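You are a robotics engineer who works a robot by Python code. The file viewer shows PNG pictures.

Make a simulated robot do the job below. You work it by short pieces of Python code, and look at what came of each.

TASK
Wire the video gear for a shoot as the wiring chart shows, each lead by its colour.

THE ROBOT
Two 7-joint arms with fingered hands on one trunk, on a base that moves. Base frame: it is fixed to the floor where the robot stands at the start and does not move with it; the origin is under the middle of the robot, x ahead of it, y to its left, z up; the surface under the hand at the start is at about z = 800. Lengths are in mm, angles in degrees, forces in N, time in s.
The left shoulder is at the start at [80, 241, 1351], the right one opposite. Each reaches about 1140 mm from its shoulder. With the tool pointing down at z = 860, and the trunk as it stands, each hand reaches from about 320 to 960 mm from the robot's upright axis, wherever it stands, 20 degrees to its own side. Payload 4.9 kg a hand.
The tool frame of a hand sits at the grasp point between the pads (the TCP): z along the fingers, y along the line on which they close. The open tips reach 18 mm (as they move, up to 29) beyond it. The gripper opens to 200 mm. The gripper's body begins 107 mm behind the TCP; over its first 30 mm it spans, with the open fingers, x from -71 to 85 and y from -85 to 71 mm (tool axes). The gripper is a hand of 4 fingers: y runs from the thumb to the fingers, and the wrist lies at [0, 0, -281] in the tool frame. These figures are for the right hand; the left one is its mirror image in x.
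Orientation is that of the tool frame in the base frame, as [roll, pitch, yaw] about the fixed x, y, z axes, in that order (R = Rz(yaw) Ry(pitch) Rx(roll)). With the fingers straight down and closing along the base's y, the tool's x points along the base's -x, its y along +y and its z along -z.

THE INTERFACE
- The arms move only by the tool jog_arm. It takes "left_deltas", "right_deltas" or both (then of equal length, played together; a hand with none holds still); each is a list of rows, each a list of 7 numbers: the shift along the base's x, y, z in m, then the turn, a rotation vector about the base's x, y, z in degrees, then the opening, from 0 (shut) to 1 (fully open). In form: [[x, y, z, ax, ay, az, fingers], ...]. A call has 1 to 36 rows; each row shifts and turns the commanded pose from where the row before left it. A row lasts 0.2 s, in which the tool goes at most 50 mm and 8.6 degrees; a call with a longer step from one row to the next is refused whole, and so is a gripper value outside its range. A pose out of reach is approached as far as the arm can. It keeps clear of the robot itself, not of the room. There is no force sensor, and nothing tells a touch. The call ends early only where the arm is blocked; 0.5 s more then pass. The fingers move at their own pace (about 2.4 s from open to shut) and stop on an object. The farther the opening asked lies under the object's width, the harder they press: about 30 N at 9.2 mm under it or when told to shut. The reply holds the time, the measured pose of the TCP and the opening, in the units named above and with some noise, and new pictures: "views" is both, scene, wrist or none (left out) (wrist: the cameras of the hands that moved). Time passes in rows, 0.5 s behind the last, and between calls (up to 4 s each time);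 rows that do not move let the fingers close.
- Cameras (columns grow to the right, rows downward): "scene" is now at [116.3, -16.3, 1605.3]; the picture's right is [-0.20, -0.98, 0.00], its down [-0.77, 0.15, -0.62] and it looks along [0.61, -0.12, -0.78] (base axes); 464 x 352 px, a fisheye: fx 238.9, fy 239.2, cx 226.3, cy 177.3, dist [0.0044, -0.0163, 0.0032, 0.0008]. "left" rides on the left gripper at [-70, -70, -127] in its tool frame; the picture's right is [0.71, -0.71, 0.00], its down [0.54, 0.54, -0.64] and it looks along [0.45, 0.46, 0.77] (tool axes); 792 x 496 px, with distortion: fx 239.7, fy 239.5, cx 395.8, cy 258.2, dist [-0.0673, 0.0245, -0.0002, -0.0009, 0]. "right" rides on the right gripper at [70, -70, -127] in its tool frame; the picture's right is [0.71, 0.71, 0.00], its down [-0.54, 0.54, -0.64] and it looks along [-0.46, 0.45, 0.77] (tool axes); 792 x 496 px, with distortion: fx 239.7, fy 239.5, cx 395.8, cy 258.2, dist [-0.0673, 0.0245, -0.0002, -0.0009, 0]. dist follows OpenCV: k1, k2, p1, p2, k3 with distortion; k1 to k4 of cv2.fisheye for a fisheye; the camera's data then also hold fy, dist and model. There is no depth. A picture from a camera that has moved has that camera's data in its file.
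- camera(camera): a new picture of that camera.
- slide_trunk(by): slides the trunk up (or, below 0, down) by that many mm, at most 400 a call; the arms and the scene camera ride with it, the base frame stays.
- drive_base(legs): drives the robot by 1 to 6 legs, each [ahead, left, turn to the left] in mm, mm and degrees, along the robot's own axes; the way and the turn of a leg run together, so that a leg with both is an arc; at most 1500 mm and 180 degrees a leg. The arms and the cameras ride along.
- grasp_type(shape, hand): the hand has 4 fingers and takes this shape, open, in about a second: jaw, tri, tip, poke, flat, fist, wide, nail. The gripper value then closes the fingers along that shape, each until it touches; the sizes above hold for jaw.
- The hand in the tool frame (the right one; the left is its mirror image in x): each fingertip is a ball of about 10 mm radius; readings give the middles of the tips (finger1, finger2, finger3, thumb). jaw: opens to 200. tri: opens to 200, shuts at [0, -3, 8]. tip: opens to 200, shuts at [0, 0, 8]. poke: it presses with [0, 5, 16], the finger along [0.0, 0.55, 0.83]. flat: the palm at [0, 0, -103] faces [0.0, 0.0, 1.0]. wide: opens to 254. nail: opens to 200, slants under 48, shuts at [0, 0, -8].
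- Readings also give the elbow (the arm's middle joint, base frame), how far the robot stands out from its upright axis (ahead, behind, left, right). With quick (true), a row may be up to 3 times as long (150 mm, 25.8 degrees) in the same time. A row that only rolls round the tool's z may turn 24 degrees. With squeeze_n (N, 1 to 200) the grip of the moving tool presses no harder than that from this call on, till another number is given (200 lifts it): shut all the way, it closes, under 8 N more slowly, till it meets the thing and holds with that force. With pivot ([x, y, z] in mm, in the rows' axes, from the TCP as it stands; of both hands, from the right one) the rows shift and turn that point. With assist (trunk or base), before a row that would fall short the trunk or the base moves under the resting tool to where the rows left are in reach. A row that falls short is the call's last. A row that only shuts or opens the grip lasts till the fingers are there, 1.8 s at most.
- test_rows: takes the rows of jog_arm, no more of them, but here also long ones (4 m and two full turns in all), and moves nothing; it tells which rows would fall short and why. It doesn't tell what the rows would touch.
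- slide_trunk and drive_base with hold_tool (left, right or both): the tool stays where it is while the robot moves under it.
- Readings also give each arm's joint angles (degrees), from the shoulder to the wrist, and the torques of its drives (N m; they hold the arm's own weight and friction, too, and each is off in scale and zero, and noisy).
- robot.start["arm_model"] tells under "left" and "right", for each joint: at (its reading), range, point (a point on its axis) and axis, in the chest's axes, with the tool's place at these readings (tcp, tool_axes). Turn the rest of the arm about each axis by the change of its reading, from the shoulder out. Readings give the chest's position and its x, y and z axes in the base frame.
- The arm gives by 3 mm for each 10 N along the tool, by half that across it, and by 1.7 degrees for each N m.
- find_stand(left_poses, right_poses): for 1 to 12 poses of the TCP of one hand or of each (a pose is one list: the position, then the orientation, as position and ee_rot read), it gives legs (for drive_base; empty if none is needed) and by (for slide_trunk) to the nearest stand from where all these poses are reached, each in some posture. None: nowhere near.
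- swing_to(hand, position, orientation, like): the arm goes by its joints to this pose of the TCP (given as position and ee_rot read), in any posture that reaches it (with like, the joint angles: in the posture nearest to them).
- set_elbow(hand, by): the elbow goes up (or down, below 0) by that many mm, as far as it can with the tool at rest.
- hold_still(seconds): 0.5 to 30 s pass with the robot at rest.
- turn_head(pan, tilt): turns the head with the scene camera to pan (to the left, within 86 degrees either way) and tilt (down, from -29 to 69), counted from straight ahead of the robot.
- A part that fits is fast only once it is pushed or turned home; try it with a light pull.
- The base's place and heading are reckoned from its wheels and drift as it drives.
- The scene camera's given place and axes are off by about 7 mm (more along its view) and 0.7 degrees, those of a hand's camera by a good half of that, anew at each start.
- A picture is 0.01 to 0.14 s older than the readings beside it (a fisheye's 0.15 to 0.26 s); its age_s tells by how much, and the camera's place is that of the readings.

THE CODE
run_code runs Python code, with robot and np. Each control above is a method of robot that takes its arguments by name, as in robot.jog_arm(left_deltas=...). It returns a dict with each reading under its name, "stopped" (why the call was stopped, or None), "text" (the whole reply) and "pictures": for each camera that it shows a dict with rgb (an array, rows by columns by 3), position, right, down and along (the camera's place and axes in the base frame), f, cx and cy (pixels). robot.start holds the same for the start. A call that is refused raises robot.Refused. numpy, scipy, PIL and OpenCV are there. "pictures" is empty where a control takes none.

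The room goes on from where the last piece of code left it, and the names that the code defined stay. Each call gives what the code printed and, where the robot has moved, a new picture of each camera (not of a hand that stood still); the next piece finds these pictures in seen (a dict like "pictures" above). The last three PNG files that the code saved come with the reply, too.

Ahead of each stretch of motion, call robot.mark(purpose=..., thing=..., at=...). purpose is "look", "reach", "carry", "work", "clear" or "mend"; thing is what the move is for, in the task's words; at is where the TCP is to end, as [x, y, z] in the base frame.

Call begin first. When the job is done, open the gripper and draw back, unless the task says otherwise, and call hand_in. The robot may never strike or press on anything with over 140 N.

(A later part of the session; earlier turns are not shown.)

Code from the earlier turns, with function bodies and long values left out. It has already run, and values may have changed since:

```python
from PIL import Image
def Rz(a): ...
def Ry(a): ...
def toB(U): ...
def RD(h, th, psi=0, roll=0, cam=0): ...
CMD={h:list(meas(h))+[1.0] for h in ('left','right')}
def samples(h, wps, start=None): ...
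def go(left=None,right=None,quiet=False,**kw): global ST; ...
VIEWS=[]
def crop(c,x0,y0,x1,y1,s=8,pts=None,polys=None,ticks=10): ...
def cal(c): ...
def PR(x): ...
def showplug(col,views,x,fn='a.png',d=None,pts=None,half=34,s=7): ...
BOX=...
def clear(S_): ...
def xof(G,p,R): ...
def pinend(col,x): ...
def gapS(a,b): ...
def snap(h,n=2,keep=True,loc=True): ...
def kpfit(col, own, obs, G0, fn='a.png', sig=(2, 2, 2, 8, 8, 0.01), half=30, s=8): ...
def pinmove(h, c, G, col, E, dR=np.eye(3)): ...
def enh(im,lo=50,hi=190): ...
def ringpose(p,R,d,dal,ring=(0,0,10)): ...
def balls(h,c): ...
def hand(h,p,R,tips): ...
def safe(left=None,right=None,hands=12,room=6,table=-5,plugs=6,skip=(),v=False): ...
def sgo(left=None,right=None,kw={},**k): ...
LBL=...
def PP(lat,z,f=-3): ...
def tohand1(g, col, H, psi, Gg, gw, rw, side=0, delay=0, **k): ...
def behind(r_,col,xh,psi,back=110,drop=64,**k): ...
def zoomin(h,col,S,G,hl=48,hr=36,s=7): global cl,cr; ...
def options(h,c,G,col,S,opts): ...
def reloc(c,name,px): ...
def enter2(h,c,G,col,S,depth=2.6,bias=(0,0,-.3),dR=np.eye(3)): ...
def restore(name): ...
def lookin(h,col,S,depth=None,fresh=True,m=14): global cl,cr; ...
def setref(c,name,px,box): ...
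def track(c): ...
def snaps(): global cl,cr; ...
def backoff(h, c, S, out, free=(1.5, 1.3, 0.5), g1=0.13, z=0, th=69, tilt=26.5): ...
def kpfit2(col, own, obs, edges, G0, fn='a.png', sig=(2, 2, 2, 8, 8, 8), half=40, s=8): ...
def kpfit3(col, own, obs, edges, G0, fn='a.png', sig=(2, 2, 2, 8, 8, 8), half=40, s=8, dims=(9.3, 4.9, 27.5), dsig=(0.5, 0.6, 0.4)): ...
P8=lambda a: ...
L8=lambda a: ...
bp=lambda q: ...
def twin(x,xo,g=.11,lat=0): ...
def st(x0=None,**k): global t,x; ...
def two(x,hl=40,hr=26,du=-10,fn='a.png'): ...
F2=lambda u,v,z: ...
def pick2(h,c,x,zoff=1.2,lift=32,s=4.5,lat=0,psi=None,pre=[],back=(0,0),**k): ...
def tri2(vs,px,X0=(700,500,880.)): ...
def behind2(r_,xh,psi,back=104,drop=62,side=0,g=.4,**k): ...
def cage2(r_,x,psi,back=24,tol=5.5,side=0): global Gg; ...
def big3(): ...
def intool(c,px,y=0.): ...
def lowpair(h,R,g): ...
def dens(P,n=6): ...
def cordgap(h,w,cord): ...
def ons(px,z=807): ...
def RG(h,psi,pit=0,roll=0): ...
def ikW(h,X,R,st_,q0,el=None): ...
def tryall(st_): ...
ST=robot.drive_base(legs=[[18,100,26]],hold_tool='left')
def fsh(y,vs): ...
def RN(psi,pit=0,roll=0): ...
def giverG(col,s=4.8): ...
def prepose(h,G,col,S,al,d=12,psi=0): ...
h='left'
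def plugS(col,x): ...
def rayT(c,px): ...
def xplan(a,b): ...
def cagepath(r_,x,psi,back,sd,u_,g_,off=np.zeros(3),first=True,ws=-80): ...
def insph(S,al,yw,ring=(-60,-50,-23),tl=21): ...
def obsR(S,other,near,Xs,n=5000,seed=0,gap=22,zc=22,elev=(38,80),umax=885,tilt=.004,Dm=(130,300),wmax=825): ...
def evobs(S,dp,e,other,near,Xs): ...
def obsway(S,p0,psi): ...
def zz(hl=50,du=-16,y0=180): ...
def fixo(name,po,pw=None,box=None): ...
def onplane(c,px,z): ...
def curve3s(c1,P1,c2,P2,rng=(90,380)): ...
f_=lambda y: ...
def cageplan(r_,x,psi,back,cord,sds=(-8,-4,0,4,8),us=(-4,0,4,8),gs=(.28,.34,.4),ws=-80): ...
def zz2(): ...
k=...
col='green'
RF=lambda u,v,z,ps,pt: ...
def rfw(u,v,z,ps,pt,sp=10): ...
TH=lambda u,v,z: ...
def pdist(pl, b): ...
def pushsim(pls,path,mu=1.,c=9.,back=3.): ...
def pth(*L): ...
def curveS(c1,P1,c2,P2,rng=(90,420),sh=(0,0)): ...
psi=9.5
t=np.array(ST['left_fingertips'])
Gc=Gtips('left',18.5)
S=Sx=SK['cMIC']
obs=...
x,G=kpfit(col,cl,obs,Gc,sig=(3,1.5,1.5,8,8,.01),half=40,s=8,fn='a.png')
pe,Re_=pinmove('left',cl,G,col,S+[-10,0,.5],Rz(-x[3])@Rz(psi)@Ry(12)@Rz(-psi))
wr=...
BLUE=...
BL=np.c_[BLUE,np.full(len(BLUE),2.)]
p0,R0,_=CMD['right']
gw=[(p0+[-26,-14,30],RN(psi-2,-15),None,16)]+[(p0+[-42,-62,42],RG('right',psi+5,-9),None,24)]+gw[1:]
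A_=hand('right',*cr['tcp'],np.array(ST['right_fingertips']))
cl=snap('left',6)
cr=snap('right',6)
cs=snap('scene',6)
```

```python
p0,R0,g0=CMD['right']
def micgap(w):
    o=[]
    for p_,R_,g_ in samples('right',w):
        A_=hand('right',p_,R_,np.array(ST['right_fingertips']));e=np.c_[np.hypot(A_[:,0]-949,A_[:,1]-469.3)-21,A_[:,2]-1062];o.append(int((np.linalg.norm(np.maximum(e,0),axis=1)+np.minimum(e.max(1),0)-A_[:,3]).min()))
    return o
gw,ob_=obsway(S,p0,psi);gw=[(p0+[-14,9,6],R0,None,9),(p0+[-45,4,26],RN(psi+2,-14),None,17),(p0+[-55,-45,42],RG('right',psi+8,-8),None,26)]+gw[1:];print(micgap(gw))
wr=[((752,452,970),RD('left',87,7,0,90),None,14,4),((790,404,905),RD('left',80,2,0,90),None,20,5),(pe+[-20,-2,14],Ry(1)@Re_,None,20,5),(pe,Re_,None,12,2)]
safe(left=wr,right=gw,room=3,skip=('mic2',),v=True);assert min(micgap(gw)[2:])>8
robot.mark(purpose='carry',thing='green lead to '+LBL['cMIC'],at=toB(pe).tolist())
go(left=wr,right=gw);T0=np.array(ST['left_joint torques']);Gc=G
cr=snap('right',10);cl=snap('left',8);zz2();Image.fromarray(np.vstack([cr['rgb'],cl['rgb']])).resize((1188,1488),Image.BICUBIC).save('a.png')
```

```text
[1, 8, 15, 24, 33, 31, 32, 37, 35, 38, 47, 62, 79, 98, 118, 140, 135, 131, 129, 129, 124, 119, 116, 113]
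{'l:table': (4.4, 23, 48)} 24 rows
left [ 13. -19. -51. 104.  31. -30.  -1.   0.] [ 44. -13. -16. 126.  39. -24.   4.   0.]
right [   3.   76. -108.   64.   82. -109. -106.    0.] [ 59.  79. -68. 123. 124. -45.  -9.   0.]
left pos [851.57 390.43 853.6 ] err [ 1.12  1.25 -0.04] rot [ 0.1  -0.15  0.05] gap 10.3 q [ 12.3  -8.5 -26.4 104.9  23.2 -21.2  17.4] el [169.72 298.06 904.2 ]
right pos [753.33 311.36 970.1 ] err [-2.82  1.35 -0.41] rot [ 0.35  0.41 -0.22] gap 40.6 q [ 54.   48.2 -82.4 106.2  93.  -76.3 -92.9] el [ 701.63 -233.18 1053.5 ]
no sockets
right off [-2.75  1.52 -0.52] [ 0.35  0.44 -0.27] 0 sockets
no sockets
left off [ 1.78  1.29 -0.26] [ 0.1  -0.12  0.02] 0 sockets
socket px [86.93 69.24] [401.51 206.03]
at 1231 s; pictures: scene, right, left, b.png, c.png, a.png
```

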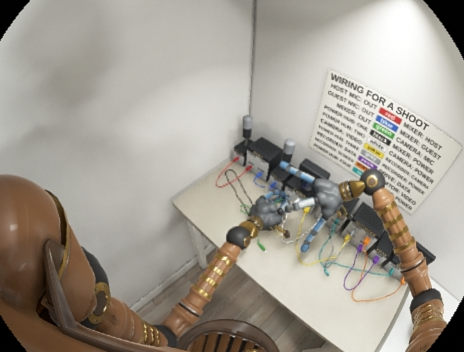

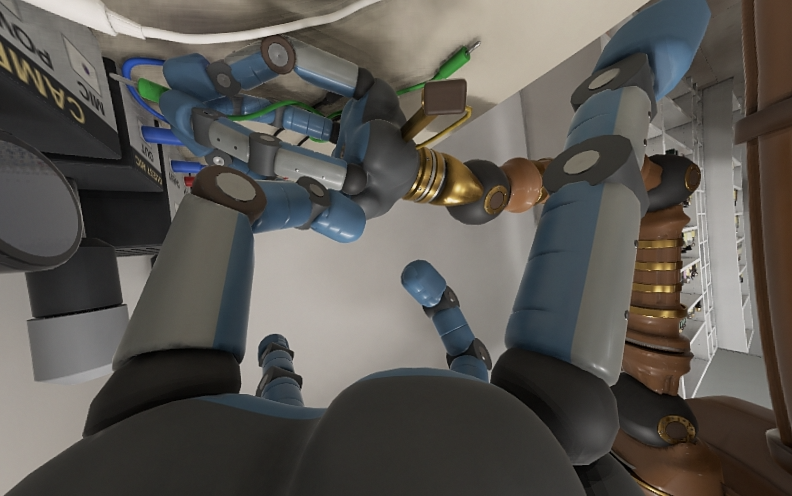

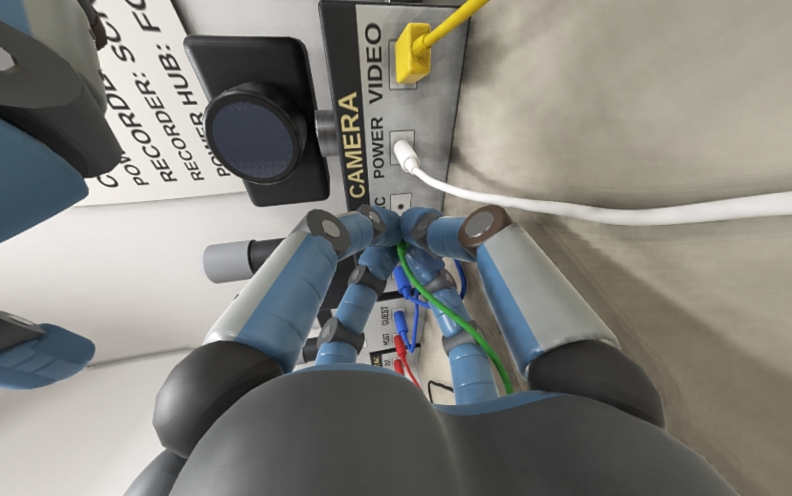

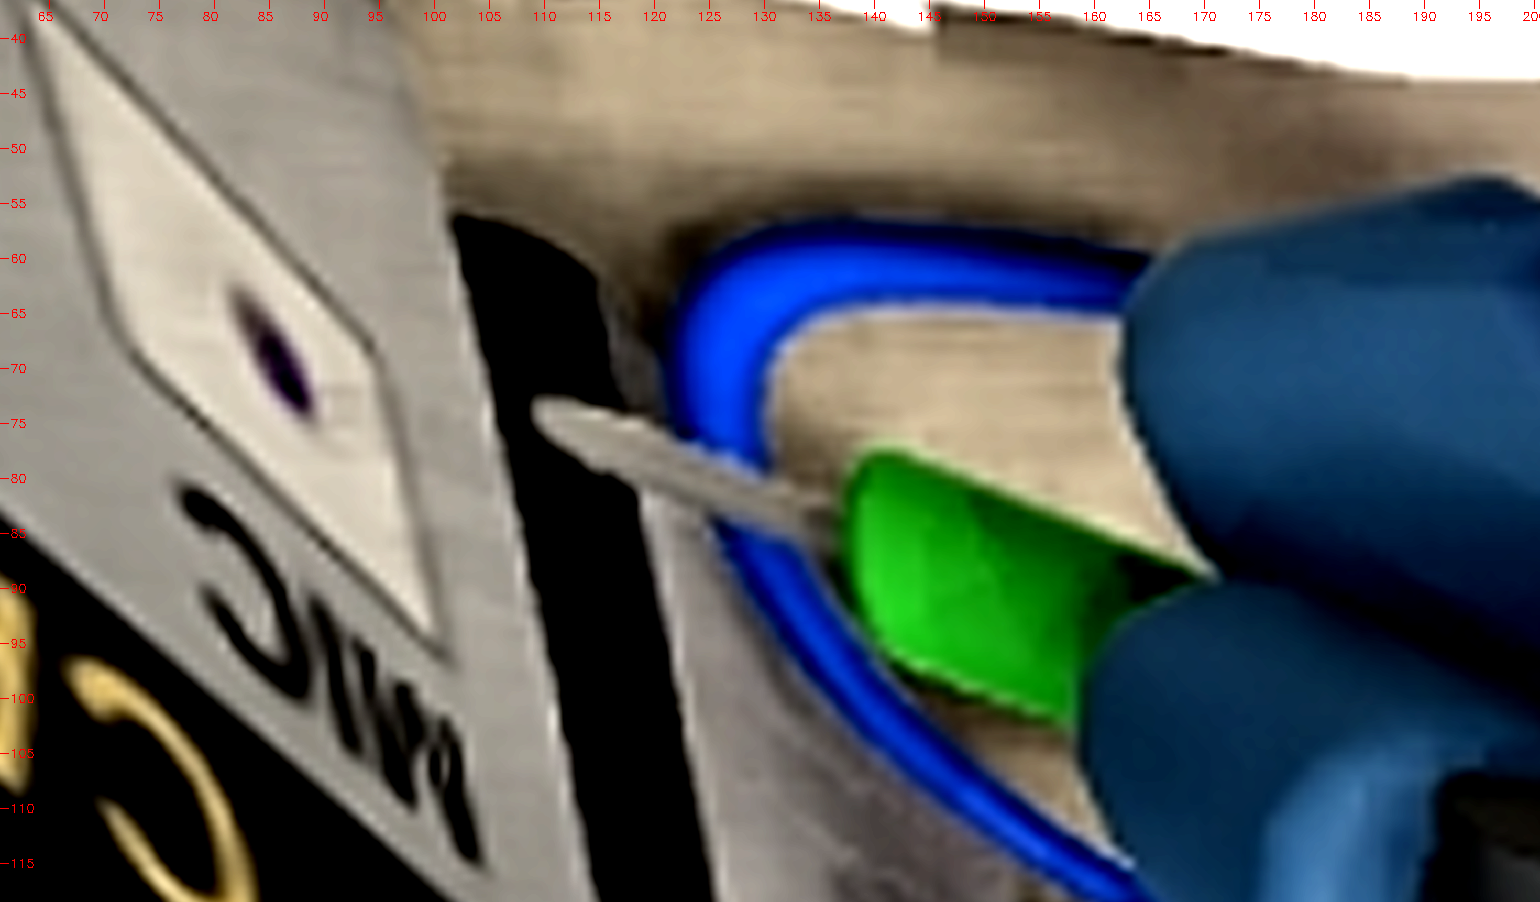

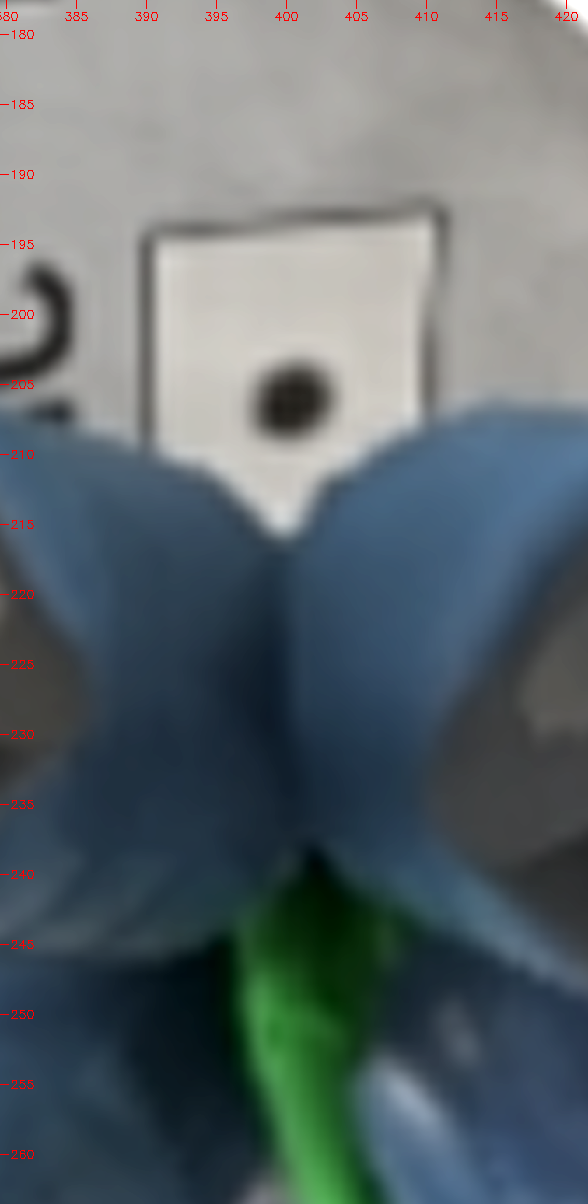

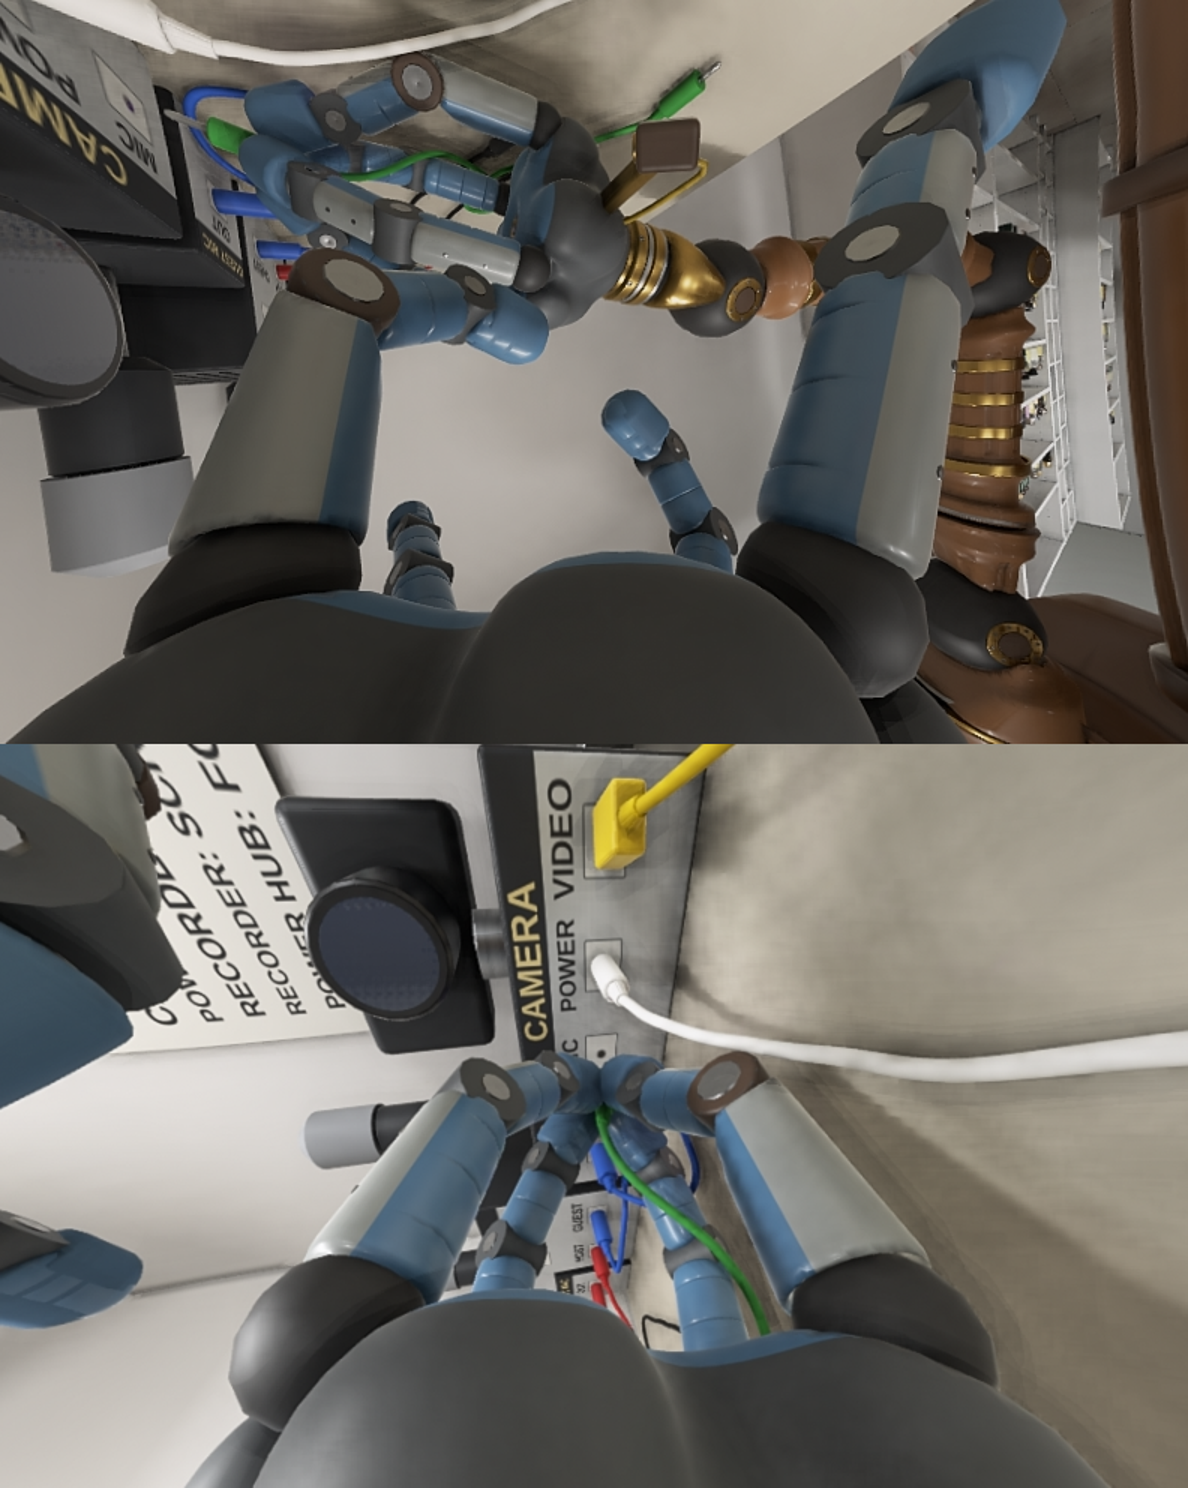

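```python
Image.fromarray(enh(crop(cal(cl),390,200,412,226,36,ticks=2),60,215)).save('c.png')
fixo('cMIC',(85.6,68.7),(400.5,206.2),box=(70,76,104,118))
```

```text
off [-3.1   1.66 -0.49]
off [ 1.67  1.16 -1.07]
at 1231 s; pictures: c.png
```

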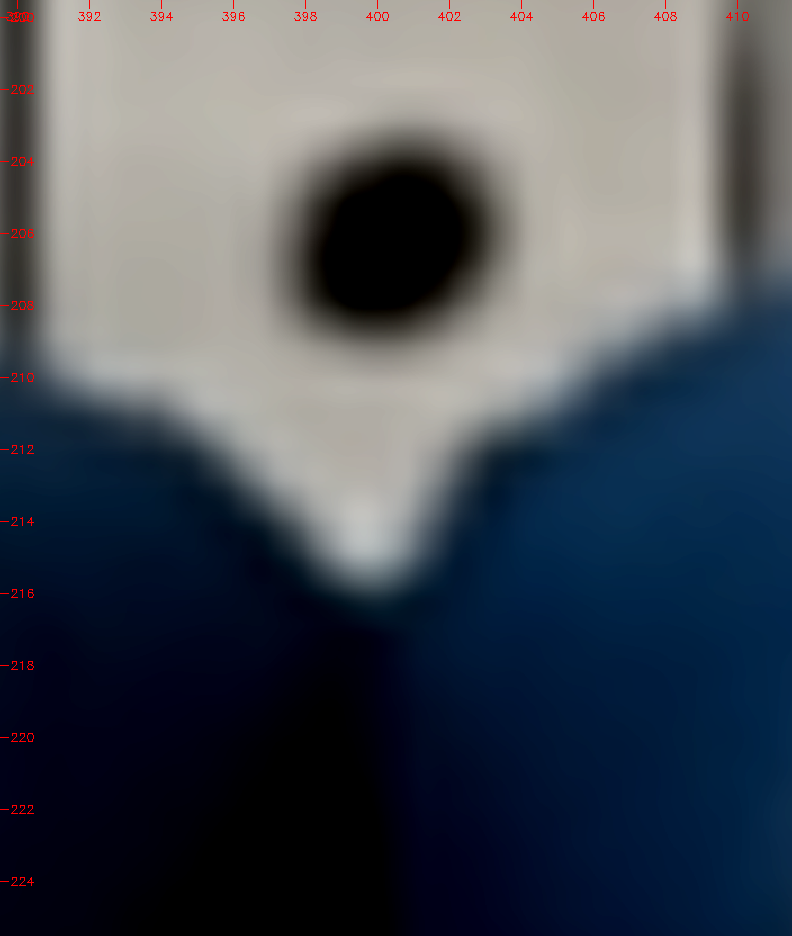

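```python
LV=[v_ for v_ in VIEWS if v_['h']=='left'];RV_=[v_ for v_ in VIEWS if v_['h']=='right']
cl1=LV[-2];cl0=LV[-3];cr0=RV_[-3];print(cl1['tips'],cl['tips'],cl0['tcp'][0],cl1['tcp'][0],cr0['tcp'][0])
Image.fromarray(np.hstack([enh(crop(cal(cl1),390,200,412,226,30,ticks=2),60,200),enh(crop(cal(cl),390,200,412,226,30,ticks=2),150,215)])).save('c.png')
Image.fromarray(np.hstack([enh(crop(cal(cl1),388,232,414,266,24,ticks=2),0,110),enh(crop(cal(cl),388,232,414,266,24,ticks=2),0,110)])).save('b.png')
```

```text
[[-11.    0.2   7.2]
 [ -0.1  13.    8. ]
 [ 16.   -0.6   5.9]
 [  0.3 -13.4   8.5]] [[-10.4   0.6   6.9]
 [ -0.1  13.    8. ]
 [ 15.9  -0.5   5.3]
 [  0.3 -13.4   8.5]] [746.75 466.8  999.13] [746.72 467.24 999.2 ] [ 808.16  475.55 1048.79]
at 1231 s; pictures: c.png, b.png
```

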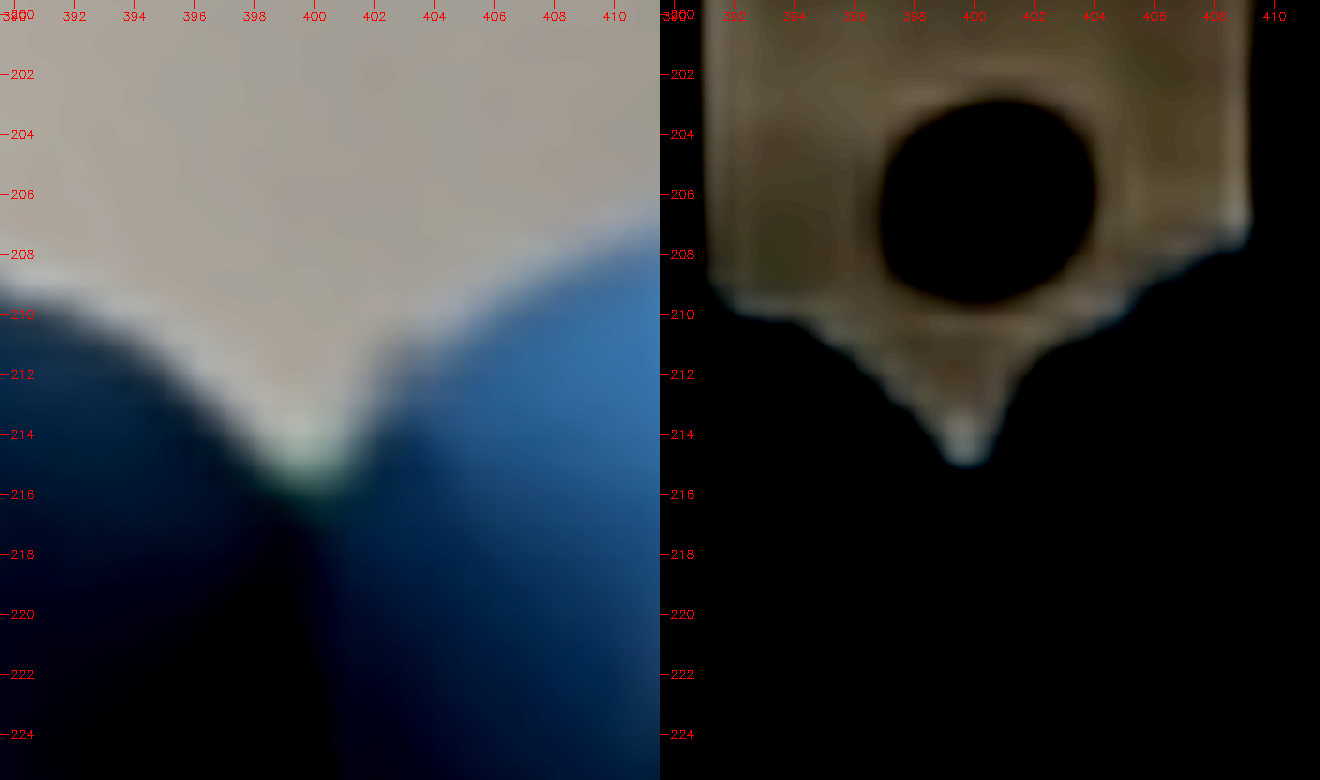

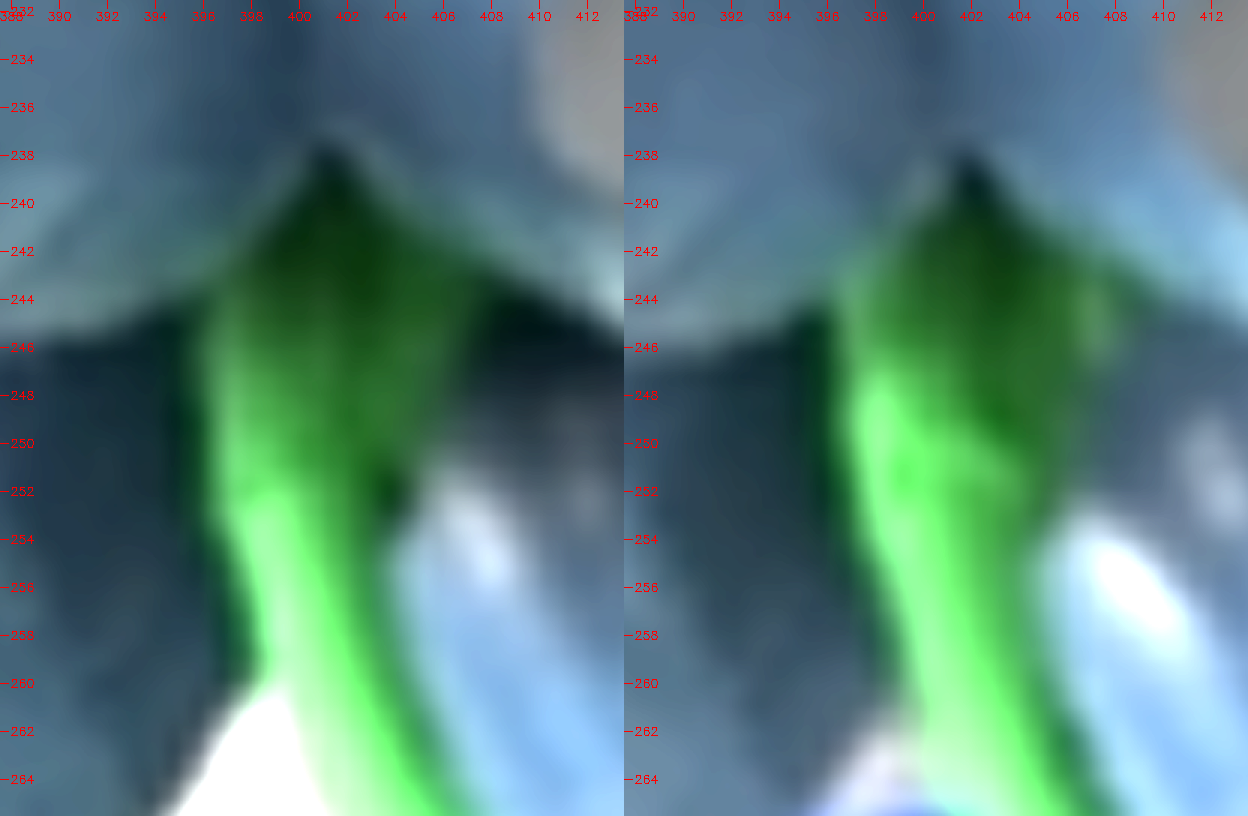

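```python
obs=[(cr,0,(141.5,87.3),np.array([1.2,.7])),(cr,14,(108.3,73.3),np.array([1.2,.7])),(cl,12.5,(404.8,213),np.array([1.2,2.5])),(cl,-39,(401.3,252.5),np.array([.6,1.2])),(cl,-31,(402.2,246),np.array([.6,3]))]
x,G=kpfit2(col,cl,obs,[(cr,(0,0),(115,76.3),.4),(cr,(0,0),(126,80.6),.4),(cr,(0,0),(150,90.3),.4),(cr,(0,0),(157,93.2),.5)],Gc,sig=(3,2,2,6,8,.01),half=48,s=7,fn='b.png')
print(G[0],G[1][:,0],(balls('left',cl)-x[:3])@PR(x));options(h,cl,G,col,S,[(0,0,0),(0,0,-1),(0,0,-2),(0,0,-3),(0,3,-1),(0,-3,-1)])
showplug(col,[cr0],xof(G,*cl0['tcp']),fn='a.png',half=36,s=9);
```

```text
res [-0.2 -0.9  0.2  0.2 -0.2  0.2 -0.3  1.  -0.7  0.1 -0.7 -0.5  0.7  1. ] 
plug [871.34 393.29 845.48   0.93 -16.06  -0.35] pin-socket [-7.9   1.72 -1.78] +- [0.43 1.26 0.78]
[ 3.65 -0.53 20.37] [ 0.04 -0.07  1.  ] [[-14.02  -9.46   9.71]
 [-13.38   6.61  11.3 ]
 [-14.59   8.39  -9.7 ]
 [-11.1  -11.7   -7.6 ]]
(0, 0, 0) table 6.6 48 [876.23 391.55 847.21   0.88 -16.17  -0.45]
(0, 0, -1) table 5.0 48 [876.1  391.55 846.74   0.88 -15.17  -0.47]
(0, 0, -2) table 3.3 48 [875.97 391.55 846.27   0.88 -14.17  -0.48]
(0, 0, -3) table 1.7 48 [875.86 391.55 845.79   0.87 -13.17  -0.5 ]
(0, 3, -1) table 3.5 66 [876.1  391.17 846.71   1.69 -15.11   2.64]
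(0, -3, -1) table 3.1 48 [876.1  391.93 846.76   0.07 -15.2   -3.58]
at 1231 s; pictures: b.png, a.png
```

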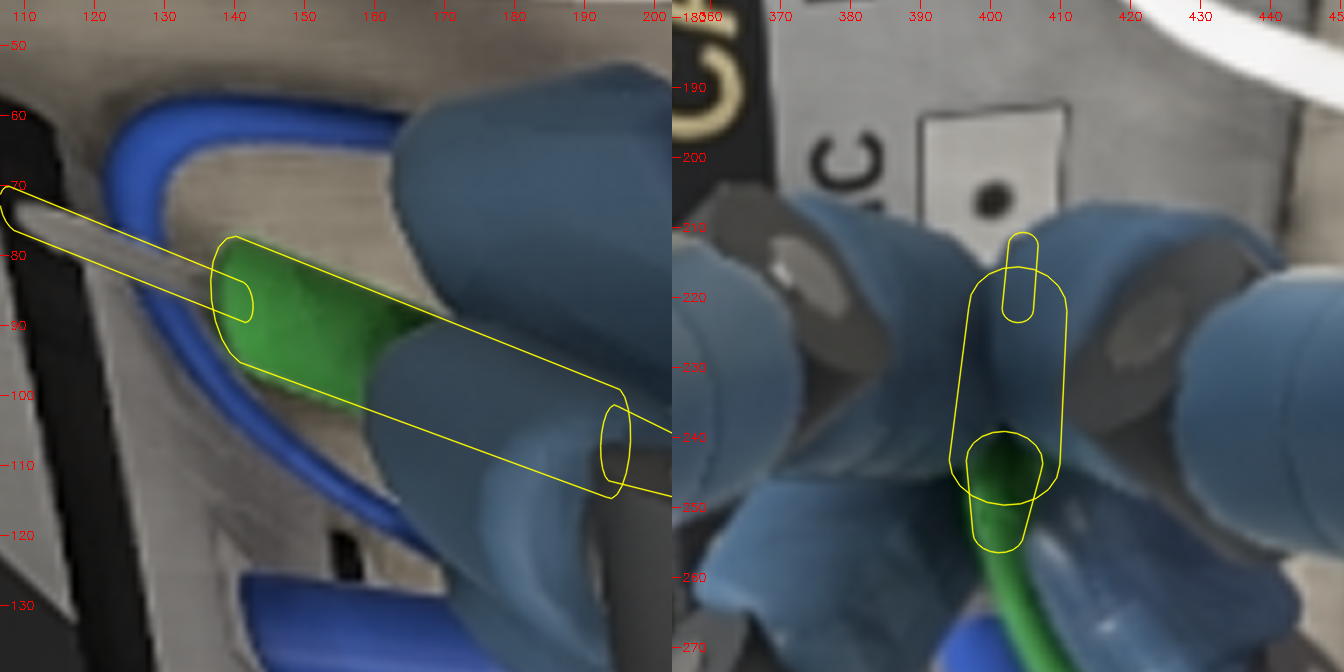

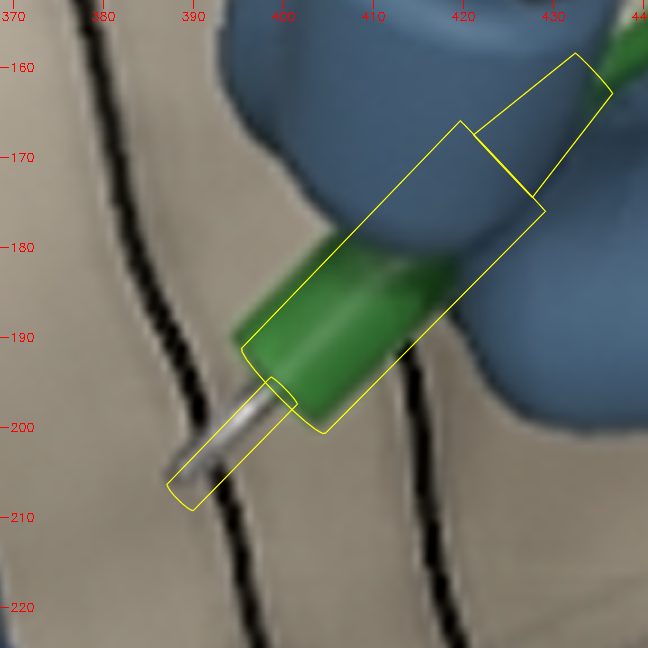

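```python
robot.mark(purpose='work',thing='green plug into '+LBL['cMIC'],at=toB(CMD[h][0]+[24,0,-10]).tolist())
pa,Ra=pinmove(h,cl,G,col,S+[-2.0,.4,.3],Rz(-.6)@Ry(-1.5));sgo(left=[(pa,Ra,None,3.5,2.5)],room=2,table=-2,kw=dict(quiet=True));st(hl=56,hr=26,du=-14)
```

```text
{'l:table': (4.2, 1, 48), 'l:plugs': (17.5, 1, 57)} 2 rows
no sockets
left off [ 2.21  3.17 -0.99] [-0.04  0.01  0.31] 0 sockets
no sockets
right off [-2.75  1.4  -0.45] [ 0.36  0.44 -0.28] 0 sockets
shift [0.37 0.05] off [-3.04  1.54 -0.4 ]
pin [-1.5  2.6  0.3] ring [-41.2   0.7  11.6] tilt 10.5 F [ 0.1 -0.2 -0.3] r [10.4 13.  15.9 13.4] table 3.2
at 1232 s; pictures: scene, left, a.png
```

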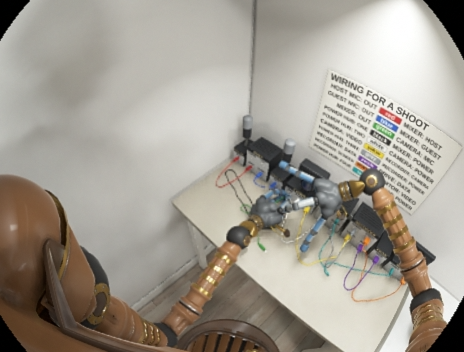

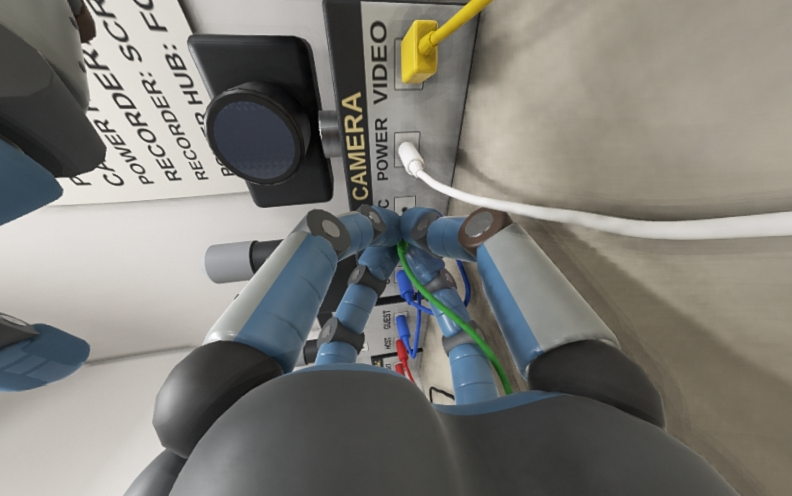

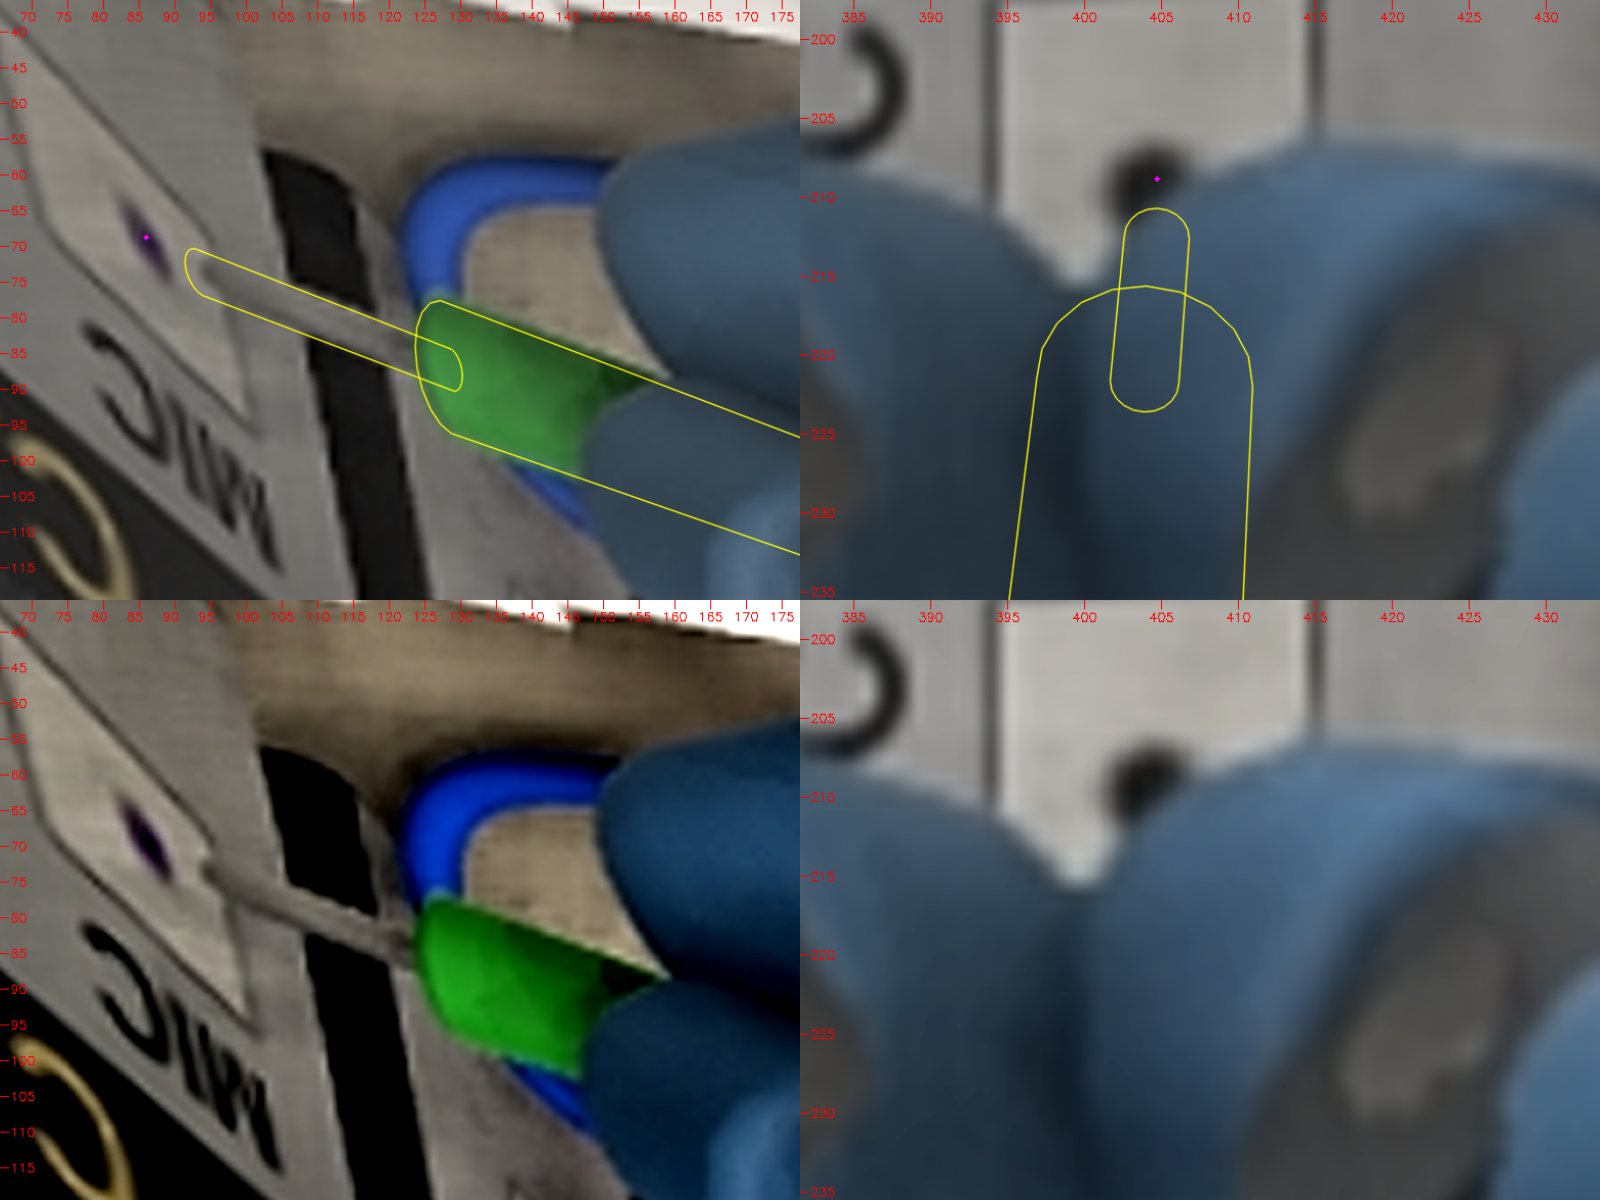

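```python
p,R,_=CMD[h]
go(left=[(p+[0,-2.2,0],R,None,1.5)],quiet=True);st(hl=56,hr=26,du=-14)
```

```text
no sockets
left off [ 3.08  1.39 -0.87] [-0.05  0.01  0.22] 0 sockets
no sockets
right off [-2.64  1.41 -0.55] [ 0.35  0.44 -0.28] 0 sockets
shift [0.5  0.16] off [-2.98  1.58 -0.46]
pin [-0.6 -1.4  0.4] ring [-40.3  -3.3  11.8] tilt 10.5 F [-0.6 -0.2 -0. ] r [10.4 13.  15.9 13.4] table 3.3
at 1233 s; pictures: scene, a.png
```

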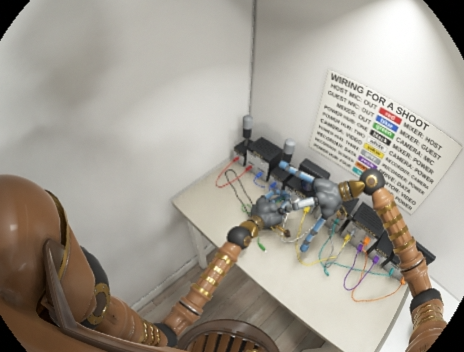

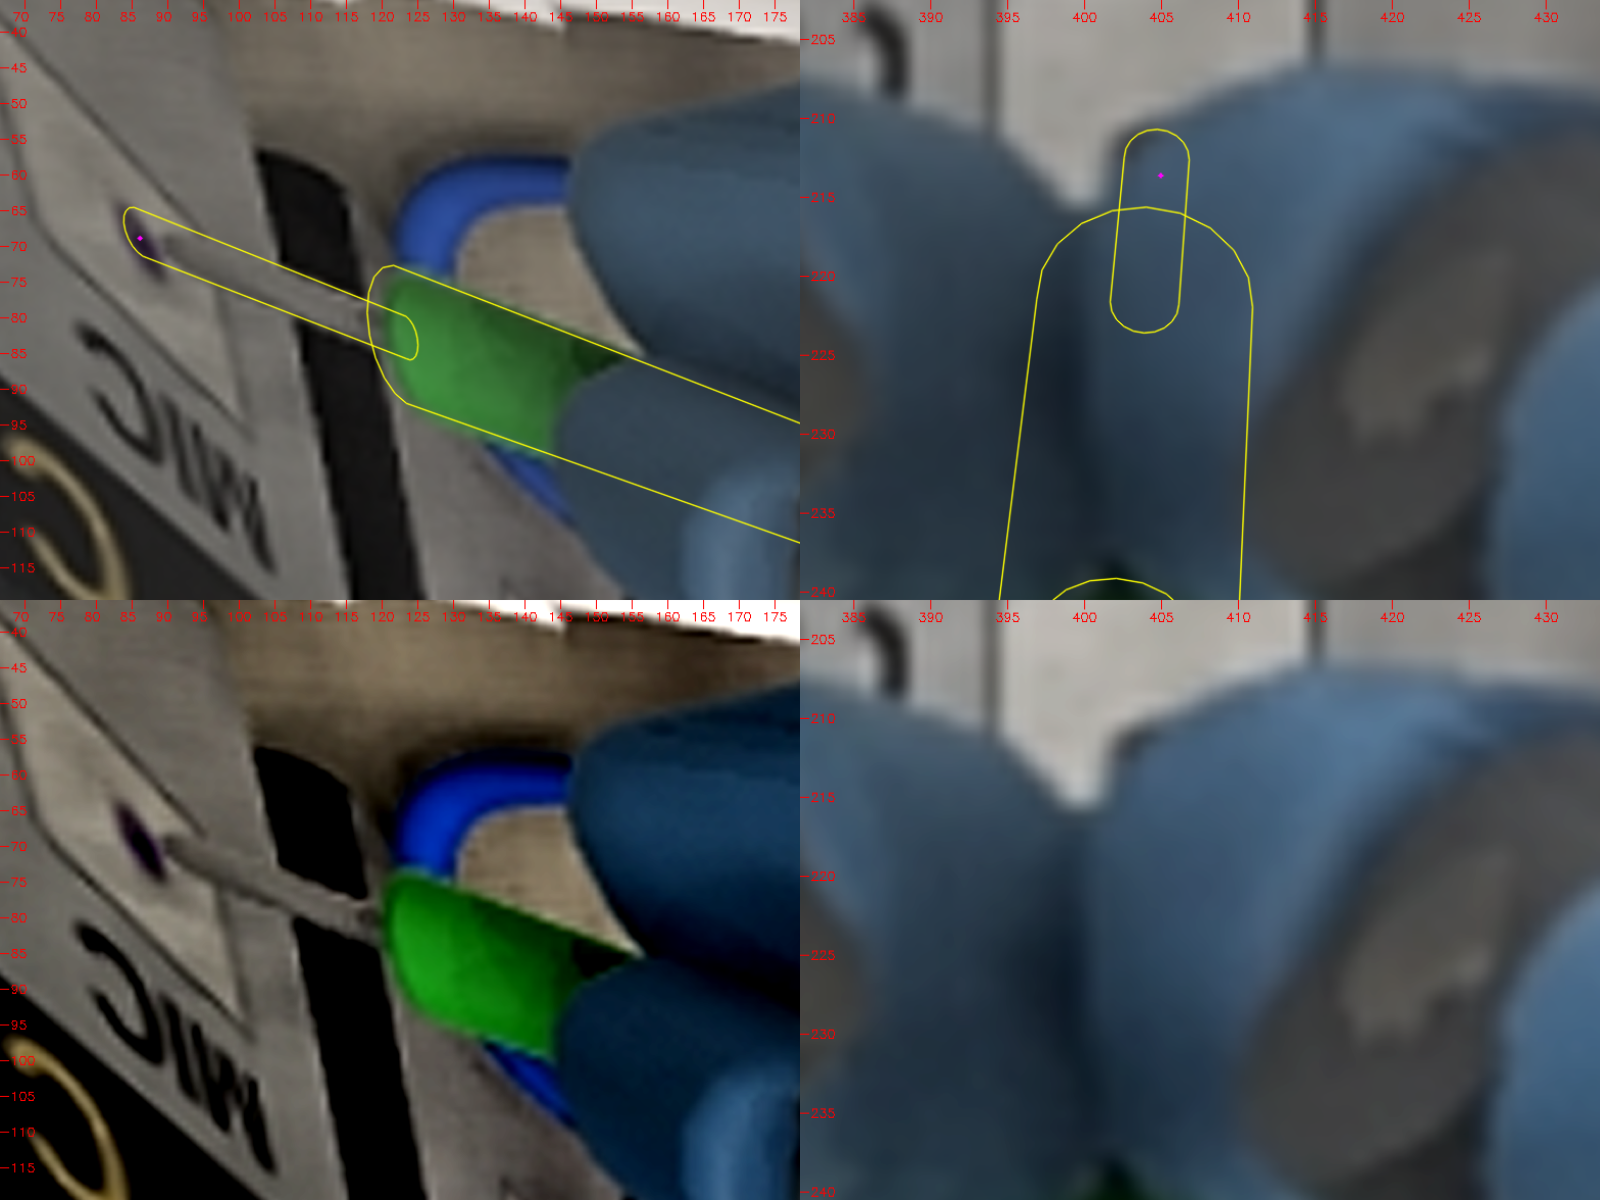

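```python
p,R,_=CMD[h]
go(left=[(p+[.2,.9,-.6],R,None,1.5)],quiet=True);st(hl=56,hr=26,du=-14);e_=pinend(col,x)-S
if abs(e_[1]-.2)<1. and abs(e_[2]+.1)<.9:
    p,R,_=CMD[h];go(left=[(p+[6.,(.2-e_[1])*.4,-.7],R,None,1.8)],quiet=True);st(hl=56,hr=26,du=-14)
```

```text
no sockets
left off [ 1.43  1.71 -0.35] [-0.05 -0.01  0.31] 0 sockets
no sockets
right off [-2.64  1.41 -0.55] [ 0.35  0.44 -0.28] 0 sockets
shift [0.49 0.18] off [-2.99  1.58 -0.47]
pin [-2.1 -0.1  0.3] ring [-41.7  -2.1  11.7] tilt 10.5 F [-1.6 -0.3  0.1] r [10.4 13.  15.9 13.4] table 3.3
no sockets
left off [1.02 2.89 0.44] [0.01 0.07 0.28] 0 sockets
no sockets
right off [-2.81  1.49 -0.46] [ 0.35  0.43 -0.28] 0 sockets
shift [ 0.03 -0.02] off [-3.14  1.61 -0.44]
pin [3.5 1.2 0.4] ring [-36.2  -1.1  11.6] tilt 10.6 F [-5.7 -0.7  1. ] r [10.4 11.5 15.9 13.4] table 3.5
at 1234 s; pictures: scene, left, a.png
```

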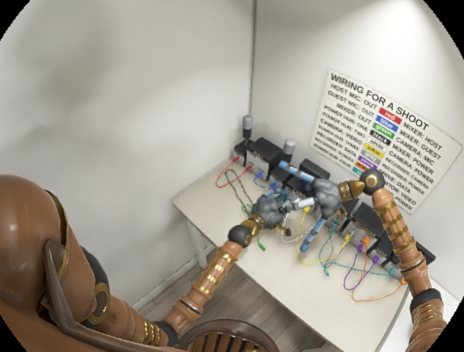

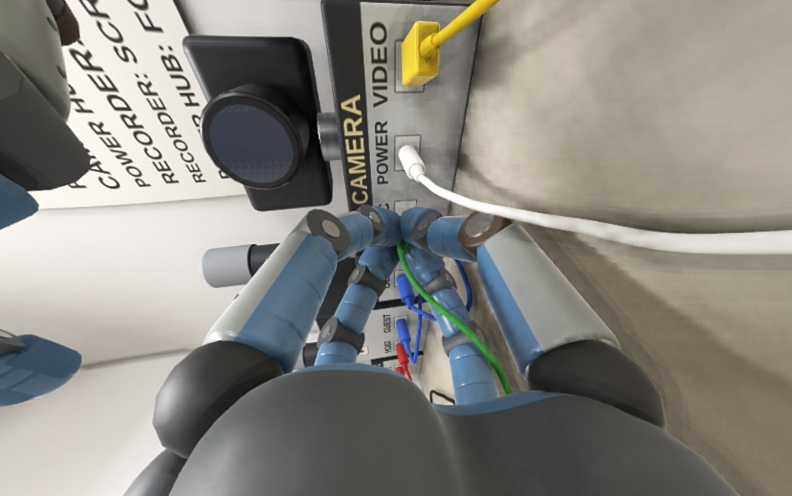

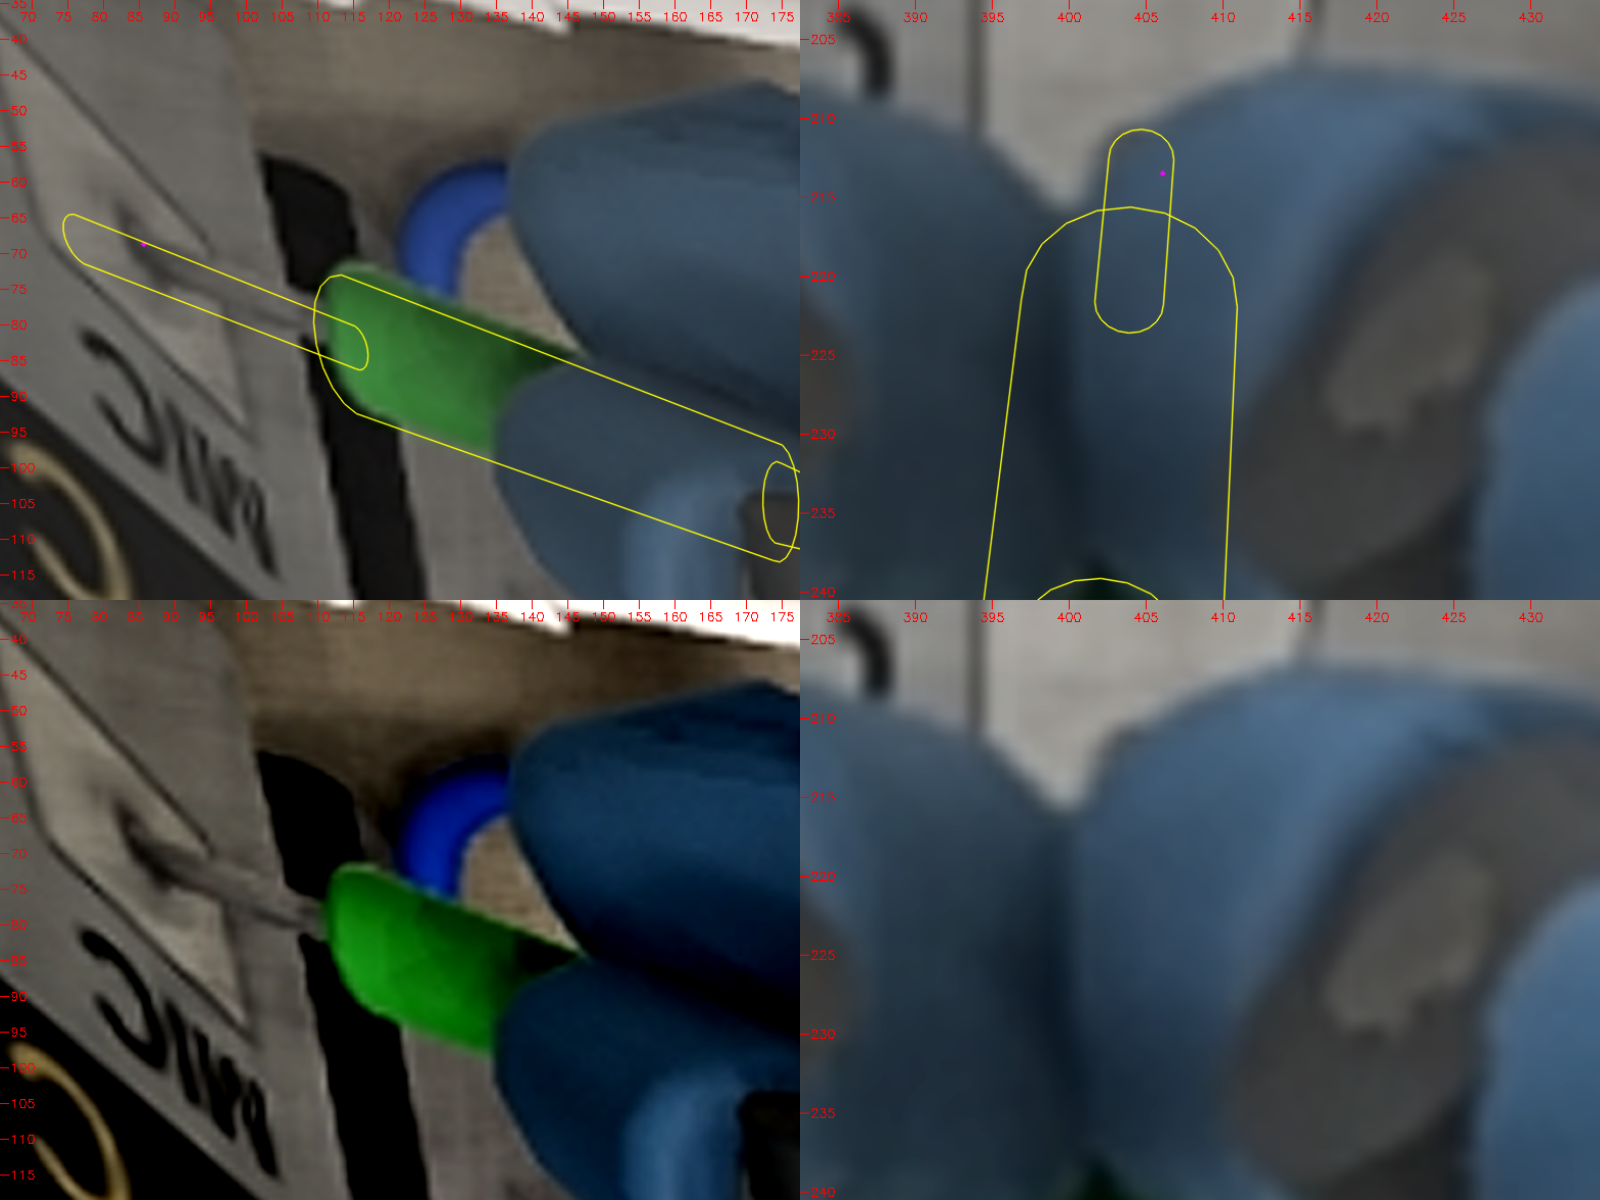

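```python
p,R,_=CMD[h];rg=(0,0,8.5)
w=[(*ringpose(p,R,[1.6,.1,-2.8],3,rg),None,3,3.5),(*ringpose(p,R,[3.8,.5,-11.6],11,rg),None,2.9,3)]
sgo(left=w,table=-5,room=0,plugs=-3,kw=dict(quiet=True));st(np.r_[S-[14+7,0,0],0,0,0],hl=56,hr=26,du=-14)
```

```text
{'l:table': (2.6, 3, 48), 'l:cam': (18.3, 3, 18), 'l:plugs': (12.9, 0, 58)} 4 rows
no sockets
left off [0.78 1.2  0.88] [-0.13 -0.25  0.12] 0 sockets
no sockets
right off [-2.69  1.5  -0.51] [ 0.35  0.43 -0.29] 0 sockets
shift [0.27 0.01] off [-3.04  1.66 -0.45]
pin [  4.2  -0.2 -17.6] ring [-33.6  -2.7  -0.1] tilt 21.3 F [-4.6 -0.3  3.2] r [ 9.3 10.3 17.1 13.4] table 0.7
at 1235 s; pictures: scene, left, a.png
```

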